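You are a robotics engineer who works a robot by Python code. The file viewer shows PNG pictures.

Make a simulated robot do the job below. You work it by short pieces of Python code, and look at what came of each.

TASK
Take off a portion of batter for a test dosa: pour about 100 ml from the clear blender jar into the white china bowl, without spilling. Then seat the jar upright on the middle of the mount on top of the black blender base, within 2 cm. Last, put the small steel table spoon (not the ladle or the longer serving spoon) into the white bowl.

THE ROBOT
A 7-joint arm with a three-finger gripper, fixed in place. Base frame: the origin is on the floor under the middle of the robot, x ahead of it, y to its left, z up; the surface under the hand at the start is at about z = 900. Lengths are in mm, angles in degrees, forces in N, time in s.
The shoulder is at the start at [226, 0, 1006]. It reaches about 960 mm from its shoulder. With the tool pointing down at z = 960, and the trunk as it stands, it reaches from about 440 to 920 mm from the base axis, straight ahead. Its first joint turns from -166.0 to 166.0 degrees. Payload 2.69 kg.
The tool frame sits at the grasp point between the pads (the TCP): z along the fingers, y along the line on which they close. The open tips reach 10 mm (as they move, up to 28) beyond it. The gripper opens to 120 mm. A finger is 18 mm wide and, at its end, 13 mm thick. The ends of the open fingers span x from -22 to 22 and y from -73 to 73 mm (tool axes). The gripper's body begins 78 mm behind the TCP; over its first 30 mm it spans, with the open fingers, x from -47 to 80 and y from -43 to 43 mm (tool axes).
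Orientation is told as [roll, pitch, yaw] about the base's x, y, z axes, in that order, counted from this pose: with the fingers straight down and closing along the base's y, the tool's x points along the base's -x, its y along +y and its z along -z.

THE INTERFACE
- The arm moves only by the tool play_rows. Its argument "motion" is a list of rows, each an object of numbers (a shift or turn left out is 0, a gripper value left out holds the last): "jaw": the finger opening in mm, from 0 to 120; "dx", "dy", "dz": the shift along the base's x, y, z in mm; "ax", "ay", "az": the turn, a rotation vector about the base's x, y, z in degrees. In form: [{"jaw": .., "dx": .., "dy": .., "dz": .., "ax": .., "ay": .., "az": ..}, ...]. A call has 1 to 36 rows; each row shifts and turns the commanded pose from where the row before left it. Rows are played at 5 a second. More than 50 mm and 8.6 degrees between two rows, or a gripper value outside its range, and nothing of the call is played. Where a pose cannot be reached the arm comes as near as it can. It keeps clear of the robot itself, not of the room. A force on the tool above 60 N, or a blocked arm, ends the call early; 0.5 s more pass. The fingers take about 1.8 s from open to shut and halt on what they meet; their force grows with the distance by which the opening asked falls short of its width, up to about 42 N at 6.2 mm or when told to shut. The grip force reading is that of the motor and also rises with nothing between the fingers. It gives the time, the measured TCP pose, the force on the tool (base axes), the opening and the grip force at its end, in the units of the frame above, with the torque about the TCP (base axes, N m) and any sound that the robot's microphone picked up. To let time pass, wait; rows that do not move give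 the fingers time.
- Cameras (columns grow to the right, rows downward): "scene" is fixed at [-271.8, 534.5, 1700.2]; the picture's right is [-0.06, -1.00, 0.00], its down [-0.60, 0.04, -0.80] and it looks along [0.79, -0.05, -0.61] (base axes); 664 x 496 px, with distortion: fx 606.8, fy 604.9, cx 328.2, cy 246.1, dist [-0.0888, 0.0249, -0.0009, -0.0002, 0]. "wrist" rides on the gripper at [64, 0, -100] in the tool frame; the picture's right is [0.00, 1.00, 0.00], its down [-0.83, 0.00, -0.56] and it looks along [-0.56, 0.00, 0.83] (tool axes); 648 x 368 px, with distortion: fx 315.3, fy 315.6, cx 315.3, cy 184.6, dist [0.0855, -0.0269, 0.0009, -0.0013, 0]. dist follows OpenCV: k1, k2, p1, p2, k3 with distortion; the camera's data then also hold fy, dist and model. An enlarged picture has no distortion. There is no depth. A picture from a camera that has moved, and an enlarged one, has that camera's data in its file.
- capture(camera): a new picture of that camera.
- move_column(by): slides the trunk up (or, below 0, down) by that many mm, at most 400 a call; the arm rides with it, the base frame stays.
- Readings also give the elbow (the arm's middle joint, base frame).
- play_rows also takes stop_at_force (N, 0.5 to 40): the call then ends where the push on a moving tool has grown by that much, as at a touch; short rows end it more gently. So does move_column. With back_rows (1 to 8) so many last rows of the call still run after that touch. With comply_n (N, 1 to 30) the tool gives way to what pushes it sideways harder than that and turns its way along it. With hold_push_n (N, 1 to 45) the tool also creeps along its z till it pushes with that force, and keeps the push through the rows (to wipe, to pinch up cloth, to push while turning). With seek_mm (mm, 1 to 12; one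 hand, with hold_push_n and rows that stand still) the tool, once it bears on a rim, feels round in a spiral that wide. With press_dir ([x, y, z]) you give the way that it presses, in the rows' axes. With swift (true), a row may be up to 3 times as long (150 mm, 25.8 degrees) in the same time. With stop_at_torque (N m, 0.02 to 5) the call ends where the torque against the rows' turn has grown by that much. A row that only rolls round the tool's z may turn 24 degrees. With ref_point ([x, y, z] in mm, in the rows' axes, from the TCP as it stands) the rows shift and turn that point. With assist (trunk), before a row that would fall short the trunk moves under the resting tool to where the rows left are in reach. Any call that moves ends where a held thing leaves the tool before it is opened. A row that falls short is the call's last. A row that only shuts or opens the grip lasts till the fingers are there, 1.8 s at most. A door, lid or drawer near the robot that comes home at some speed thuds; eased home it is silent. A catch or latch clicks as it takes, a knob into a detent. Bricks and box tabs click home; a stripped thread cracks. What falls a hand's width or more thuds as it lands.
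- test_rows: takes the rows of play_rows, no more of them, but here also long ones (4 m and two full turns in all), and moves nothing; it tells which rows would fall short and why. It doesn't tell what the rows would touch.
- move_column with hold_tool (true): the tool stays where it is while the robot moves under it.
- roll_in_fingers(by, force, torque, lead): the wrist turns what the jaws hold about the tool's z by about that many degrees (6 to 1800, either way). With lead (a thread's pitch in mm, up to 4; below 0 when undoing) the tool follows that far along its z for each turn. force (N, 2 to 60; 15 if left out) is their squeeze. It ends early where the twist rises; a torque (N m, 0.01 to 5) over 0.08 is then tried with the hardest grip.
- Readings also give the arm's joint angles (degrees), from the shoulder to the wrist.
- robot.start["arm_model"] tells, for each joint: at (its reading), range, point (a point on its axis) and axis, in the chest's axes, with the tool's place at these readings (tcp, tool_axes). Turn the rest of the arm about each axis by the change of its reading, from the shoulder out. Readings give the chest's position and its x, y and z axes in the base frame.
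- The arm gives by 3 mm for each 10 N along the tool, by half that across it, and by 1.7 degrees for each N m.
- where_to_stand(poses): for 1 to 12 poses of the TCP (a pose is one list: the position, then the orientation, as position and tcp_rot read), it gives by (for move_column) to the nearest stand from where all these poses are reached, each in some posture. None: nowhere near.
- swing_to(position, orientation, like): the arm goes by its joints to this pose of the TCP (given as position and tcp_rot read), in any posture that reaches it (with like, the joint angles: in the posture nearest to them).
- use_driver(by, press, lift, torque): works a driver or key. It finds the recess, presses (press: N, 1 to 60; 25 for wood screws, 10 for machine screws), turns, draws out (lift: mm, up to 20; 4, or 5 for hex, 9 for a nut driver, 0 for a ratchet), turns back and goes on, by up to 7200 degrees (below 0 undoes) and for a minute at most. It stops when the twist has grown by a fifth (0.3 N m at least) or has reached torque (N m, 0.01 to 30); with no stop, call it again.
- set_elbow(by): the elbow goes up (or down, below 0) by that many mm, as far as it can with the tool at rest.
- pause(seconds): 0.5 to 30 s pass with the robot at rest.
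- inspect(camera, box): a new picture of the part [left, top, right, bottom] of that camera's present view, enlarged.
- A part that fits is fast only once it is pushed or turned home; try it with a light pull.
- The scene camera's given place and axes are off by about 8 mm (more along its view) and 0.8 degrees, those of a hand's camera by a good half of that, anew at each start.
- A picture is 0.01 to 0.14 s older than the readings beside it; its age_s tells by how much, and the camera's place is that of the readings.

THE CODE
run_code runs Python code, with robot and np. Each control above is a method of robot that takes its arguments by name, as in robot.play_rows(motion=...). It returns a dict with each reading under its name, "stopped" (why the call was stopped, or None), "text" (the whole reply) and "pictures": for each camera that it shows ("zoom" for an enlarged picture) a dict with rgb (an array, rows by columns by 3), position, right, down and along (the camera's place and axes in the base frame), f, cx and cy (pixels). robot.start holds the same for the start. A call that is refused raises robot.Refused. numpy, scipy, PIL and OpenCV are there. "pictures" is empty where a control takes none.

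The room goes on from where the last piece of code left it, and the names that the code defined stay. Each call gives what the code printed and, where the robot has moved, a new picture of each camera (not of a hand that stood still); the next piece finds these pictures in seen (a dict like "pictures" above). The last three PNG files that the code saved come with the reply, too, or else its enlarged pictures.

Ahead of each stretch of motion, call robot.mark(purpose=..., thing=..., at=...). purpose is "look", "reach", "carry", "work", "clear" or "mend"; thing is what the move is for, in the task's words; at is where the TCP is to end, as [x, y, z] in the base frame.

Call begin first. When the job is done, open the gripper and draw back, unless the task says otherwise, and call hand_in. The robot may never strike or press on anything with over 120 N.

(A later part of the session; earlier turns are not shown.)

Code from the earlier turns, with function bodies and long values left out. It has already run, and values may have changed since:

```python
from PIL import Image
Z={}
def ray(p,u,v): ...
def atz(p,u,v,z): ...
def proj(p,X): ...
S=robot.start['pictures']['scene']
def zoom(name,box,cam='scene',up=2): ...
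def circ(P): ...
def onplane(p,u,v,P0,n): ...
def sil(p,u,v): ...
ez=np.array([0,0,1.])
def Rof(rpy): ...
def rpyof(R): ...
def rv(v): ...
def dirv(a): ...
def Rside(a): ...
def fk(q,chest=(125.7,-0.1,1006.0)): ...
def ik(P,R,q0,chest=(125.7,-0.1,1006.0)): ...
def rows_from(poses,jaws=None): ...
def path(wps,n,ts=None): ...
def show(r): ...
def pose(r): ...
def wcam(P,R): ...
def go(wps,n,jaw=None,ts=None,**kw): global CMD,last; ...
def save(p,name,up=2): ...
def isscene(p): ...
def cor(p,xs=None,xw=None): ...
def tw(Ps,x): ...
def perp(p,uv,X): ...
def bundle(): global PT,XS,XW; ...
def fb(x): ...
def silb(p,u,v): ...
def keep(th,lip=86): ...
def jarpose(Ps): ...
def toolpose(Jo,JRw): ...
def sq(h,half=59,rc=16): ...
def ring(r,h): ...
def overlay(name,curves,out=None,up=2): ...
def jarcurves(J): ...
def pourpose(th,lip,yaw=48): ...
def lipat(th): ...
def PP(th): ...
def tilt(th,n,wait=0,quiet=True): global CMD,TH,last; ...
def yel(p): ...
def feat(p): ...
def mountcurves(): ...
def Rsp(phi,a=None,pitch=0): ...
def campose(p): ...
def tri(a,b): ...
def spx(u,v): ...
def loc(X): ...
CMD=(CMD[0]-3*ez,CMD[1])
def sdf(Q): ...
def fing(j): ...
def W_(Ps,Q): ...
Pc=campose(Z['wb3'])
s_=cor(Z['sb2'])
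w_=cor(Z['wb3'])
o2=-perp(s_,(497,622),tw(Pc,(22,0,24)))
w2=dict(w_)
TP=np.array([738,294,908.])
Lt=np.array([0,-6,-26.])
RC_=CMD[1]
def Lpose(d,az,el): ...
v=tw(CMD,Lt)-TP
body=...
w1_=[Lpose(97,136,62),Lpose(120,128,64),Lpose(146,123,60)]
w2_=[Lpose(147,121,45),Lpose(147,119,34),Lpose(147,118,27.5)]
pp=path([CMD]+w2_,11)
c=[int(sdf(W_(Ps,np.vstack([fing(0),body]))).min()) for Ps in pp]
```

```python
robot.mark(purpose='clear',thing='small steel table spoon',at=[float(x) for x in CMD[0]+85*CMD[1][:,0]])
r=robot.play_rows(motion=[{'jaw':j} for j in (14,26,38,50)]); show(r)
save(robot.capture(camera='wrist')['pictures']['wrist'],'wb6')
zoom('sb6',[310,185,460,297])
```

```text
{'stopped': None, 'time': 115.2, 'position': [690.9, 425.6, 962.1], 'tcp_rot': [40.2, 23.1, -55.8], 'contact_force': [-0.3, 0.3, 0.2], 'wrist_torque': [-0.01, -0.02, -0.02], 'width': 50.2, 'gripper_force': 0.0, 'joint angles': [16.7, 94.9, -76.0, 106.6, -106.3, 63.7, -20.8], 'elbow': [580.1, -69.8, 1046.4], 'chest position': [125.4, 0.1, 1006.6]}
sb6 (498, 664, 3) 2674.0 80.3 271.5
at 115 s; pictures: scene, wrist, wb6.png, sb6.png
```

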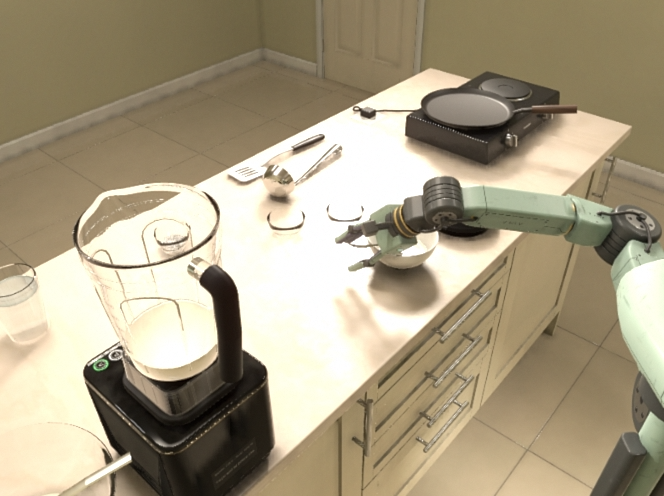

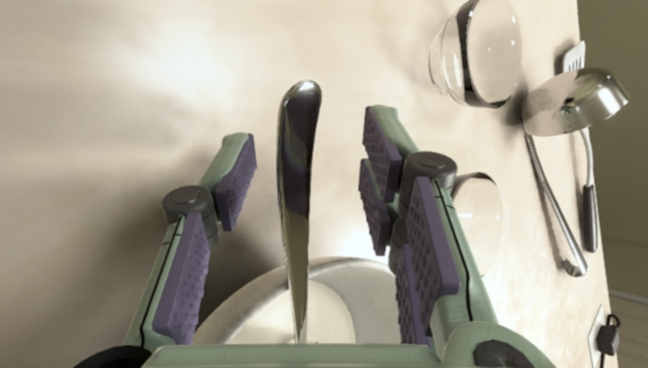

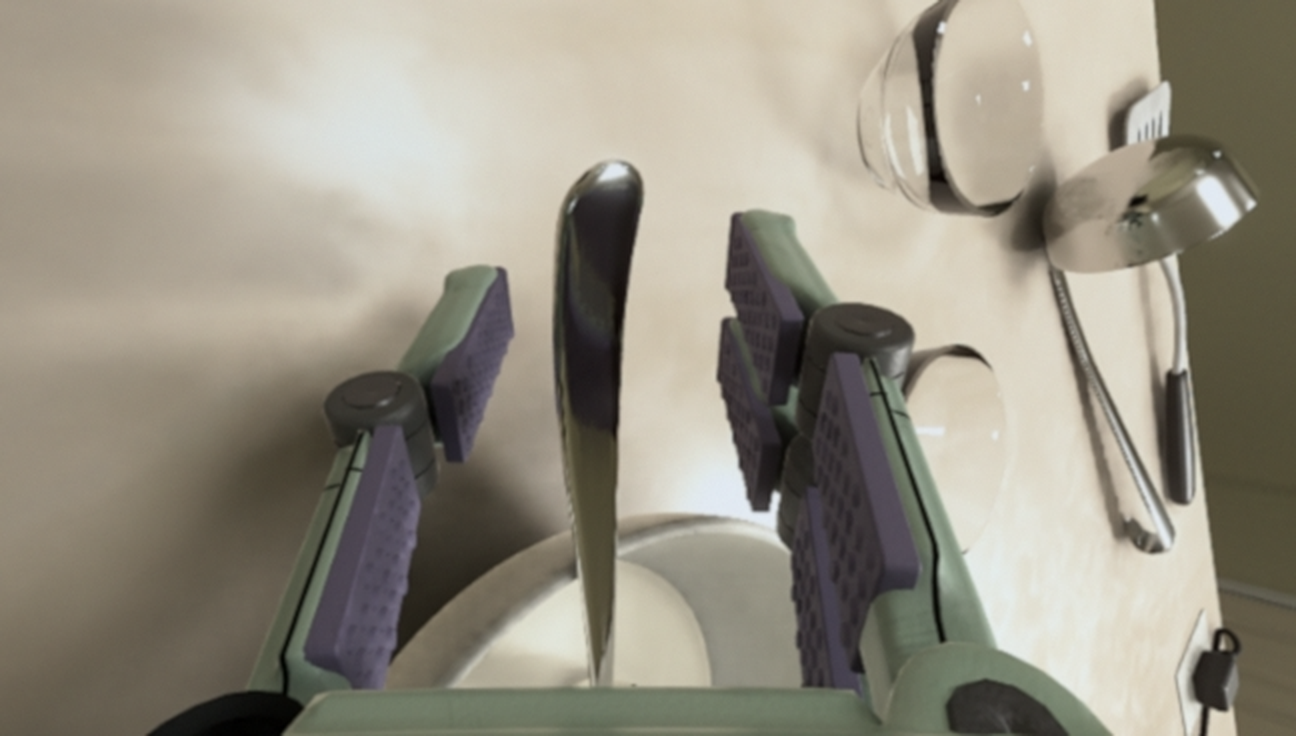

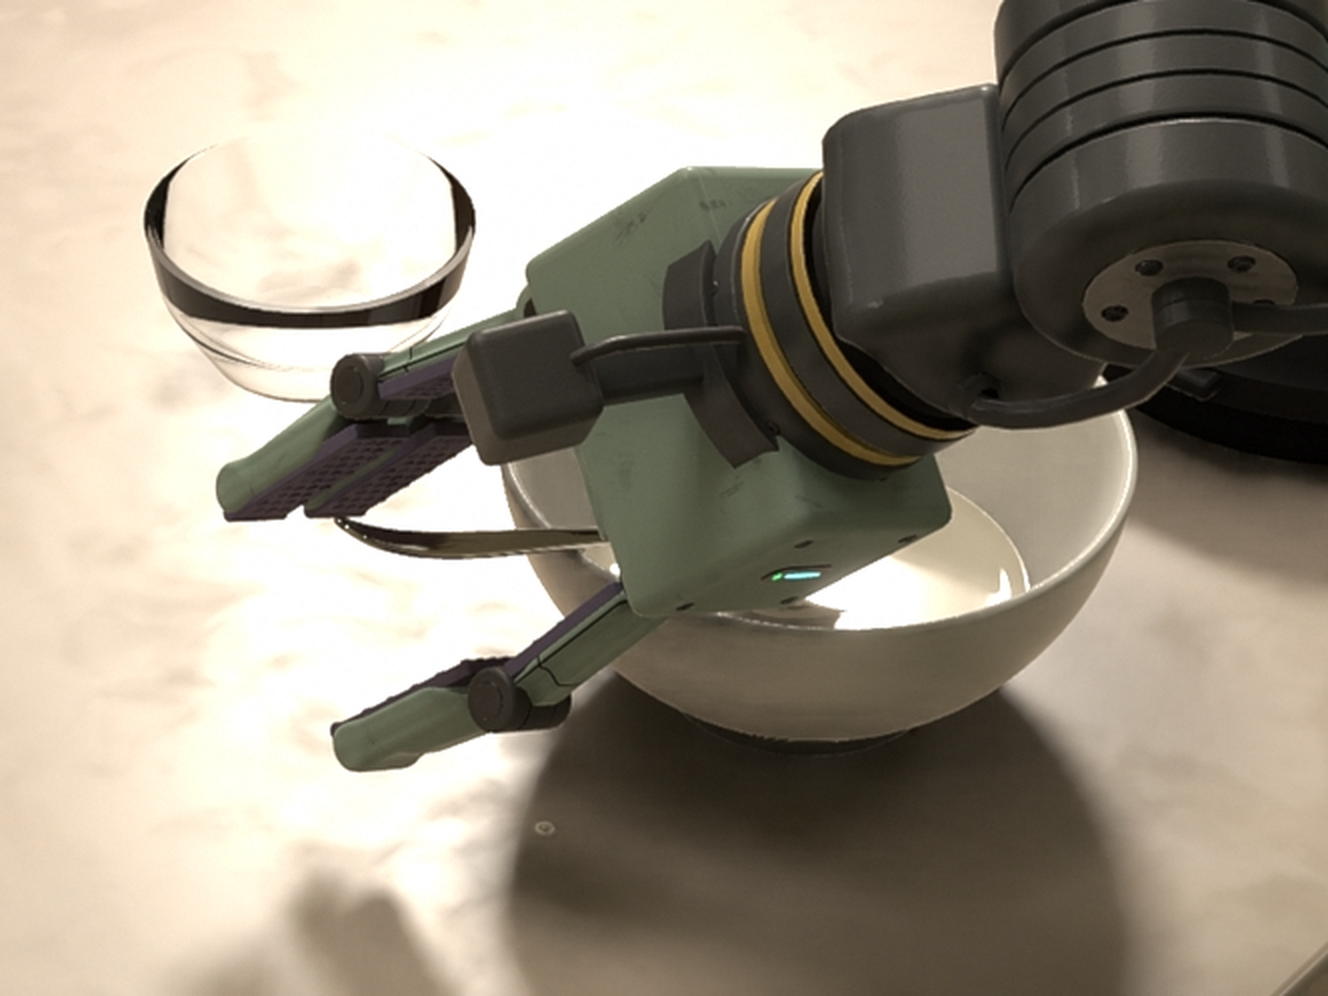

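```python
Rr=CMD[1]; a_=CMD[0]+Rr@np.array([30,-2,-75.]); b_=a_+np.array([-25,-60,110.])
wps=[(a_,Rr),(b_,Rr)]
pp=path([CMD]+wps,10); jw=[50,50,50,50,50,62,76,90,105,120]
c=[int(sdf(W_(Ps,np.vstack([fing(50),body]))).min()) for Ps in pp]; print(c,[ (Rr.T@(Ps[0]-CMD[0])).round() for Ps in pp[:7]])
if min(c)>8:
    robot.mark(purpose='clear',thing='small steel table spoon',at=[float(x) for x in b_])
    go(wps,10,jaw=jw); robot.pause(seconds=2)
    zoom('f1',[325,195,465,300]); zoom('f2',[50,170,310,450])
    s=robot.capture(camera='scene')['pictures']['scene']
    Image.fromarray(np.hstack([S['rgb'],s['rgb']])).save('cmp.png')
```

```text
[15, 20, 24, 34, 48, 60, 75, 92, 111, 127, 133] [array([0., 0., 0.]), array([ 4., -1., -7.]), array([ 13.,  -3., -26.]), array([ 22.,  -4., -50.]), array([ 30.,  -2., -73.]), array([ 34.,   2., -97.]), array([  38.,    7., -121.])]
{'stopped': None, 'time': 117.6, 'position': [624.3, 343.0, 1133.7], 'tcp_rot': [40.2, 23.3, -55.9], 'contact_force': [0.0, -0.4, 0.0], 'wrist_torque': [0.0, -0.02, 0.01], 'width': 119.4, 'gripper_force': 0.0, 'joint angles': [25.1, 106.2, -54.1, 110.0, -86.4, 78.4, -21.8], 'elbow': [542.9, -118.4, 1128.1], 'chest position': [125.5, 0.1, 1006.5]}
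cmd [ 621.5  342.9 1134.4] [ 40.2  23.1 -55.8]
f1 (498, 664, 3) 2853.9 16.1 242.1
f2 (498, 664, 3) 1048.2 594.8 134.1
at 120 s; pictures: scene, wrist, f1.png, f2.png, cmp.png
```

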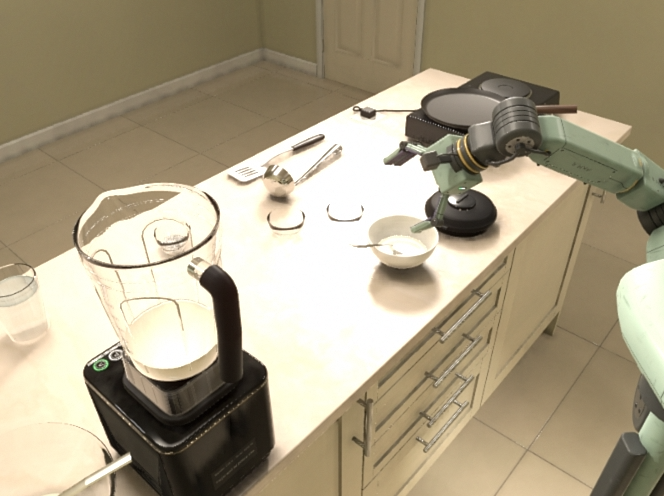

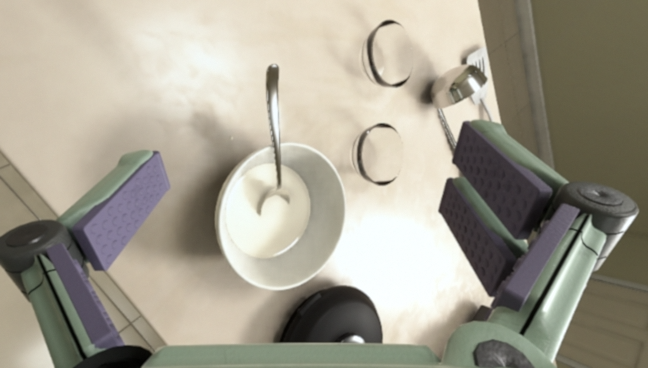

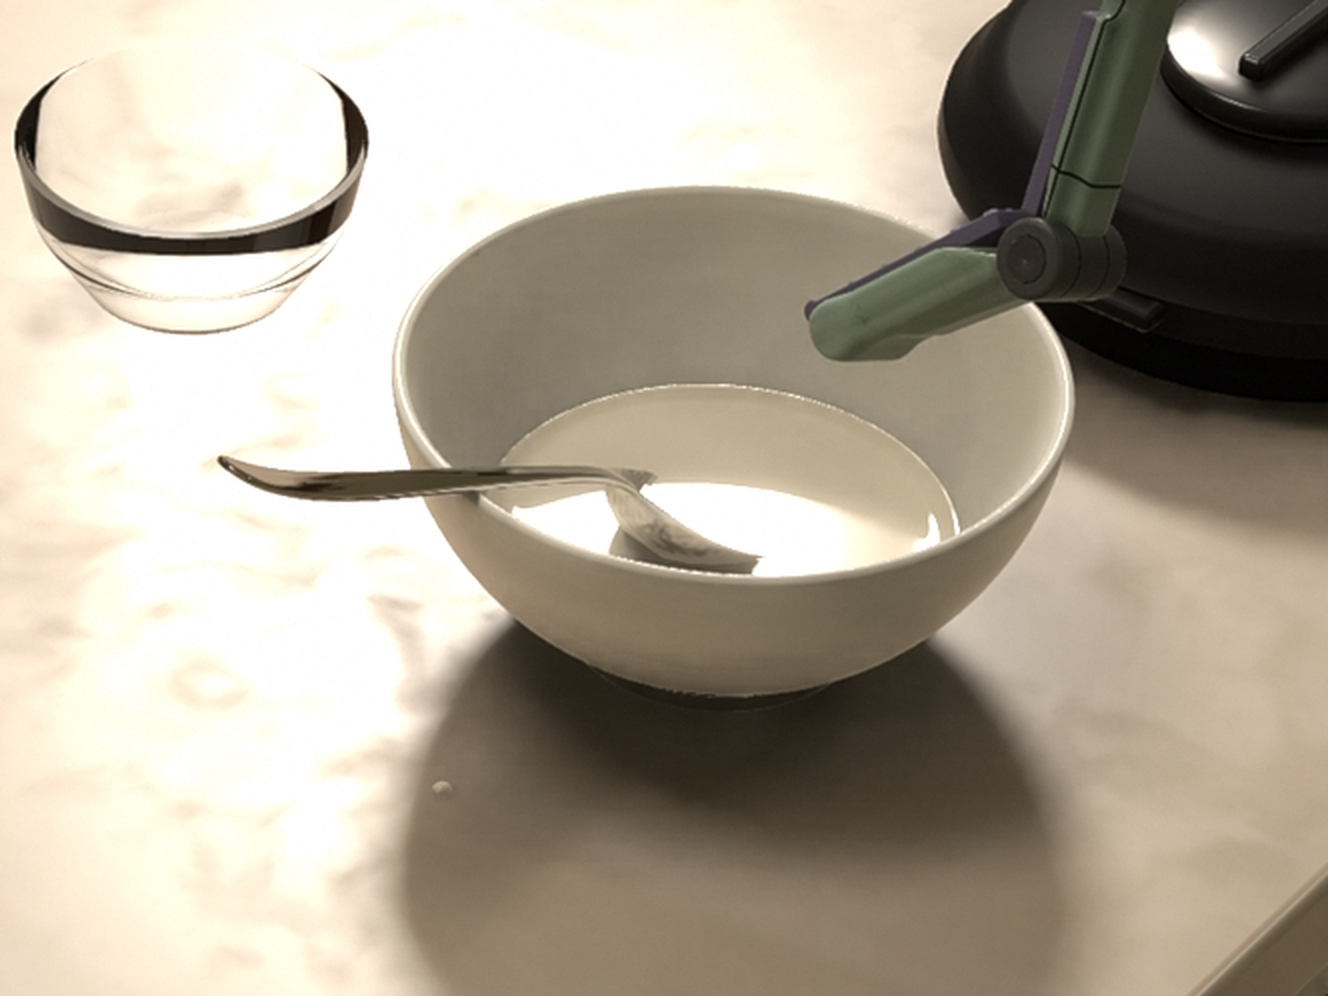

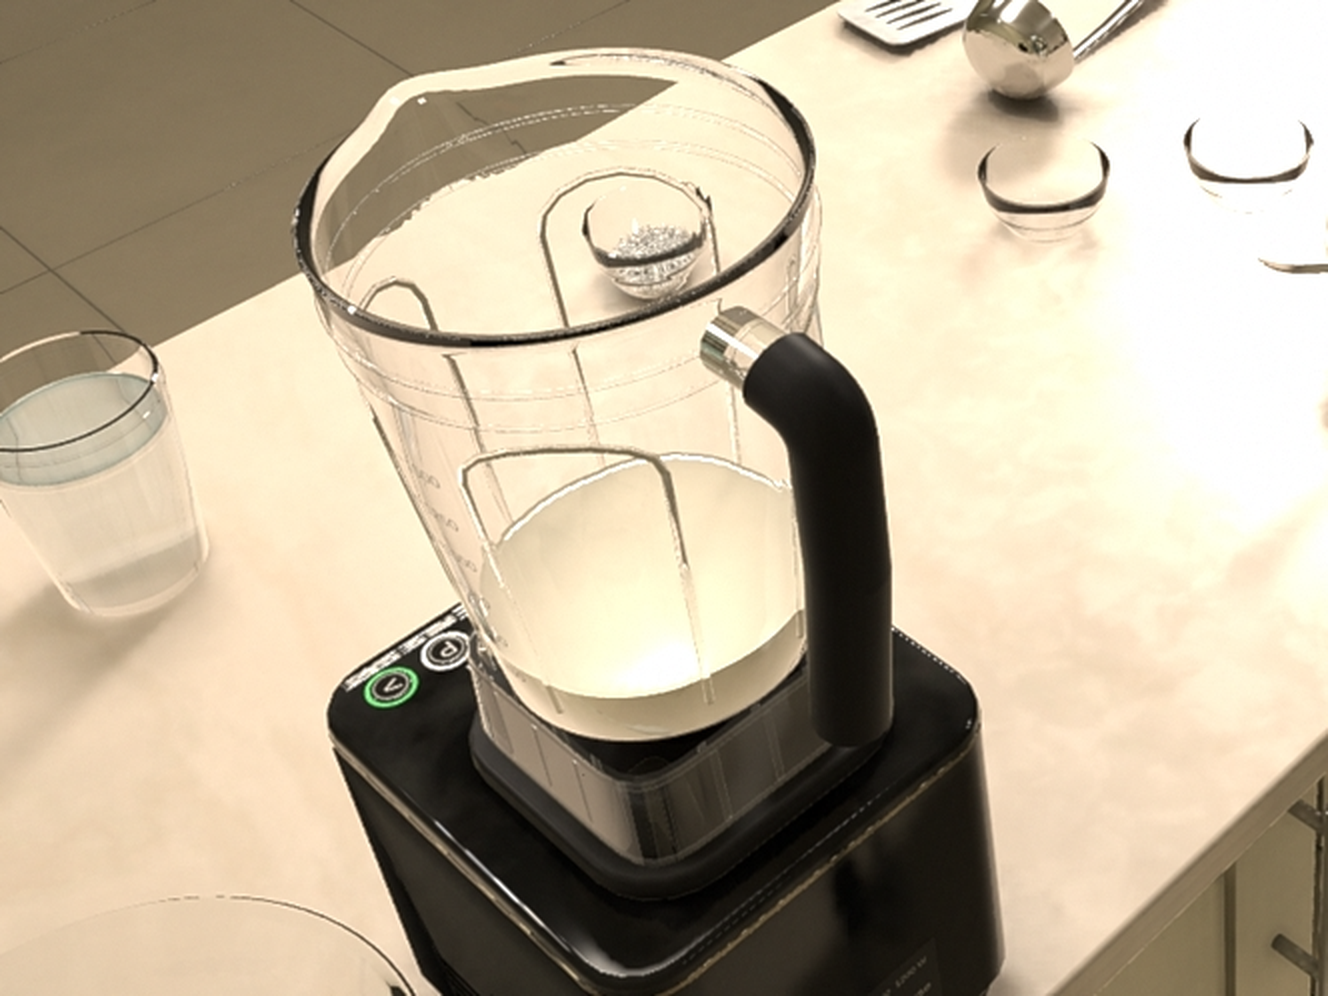

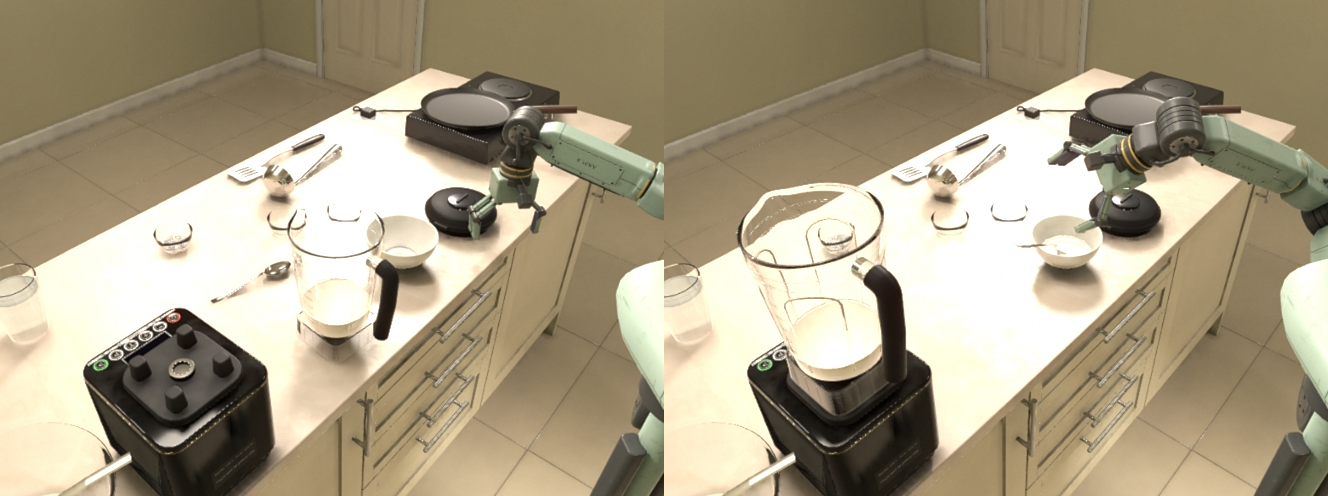

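Request:
hand_in()

```text
Handed in.
```

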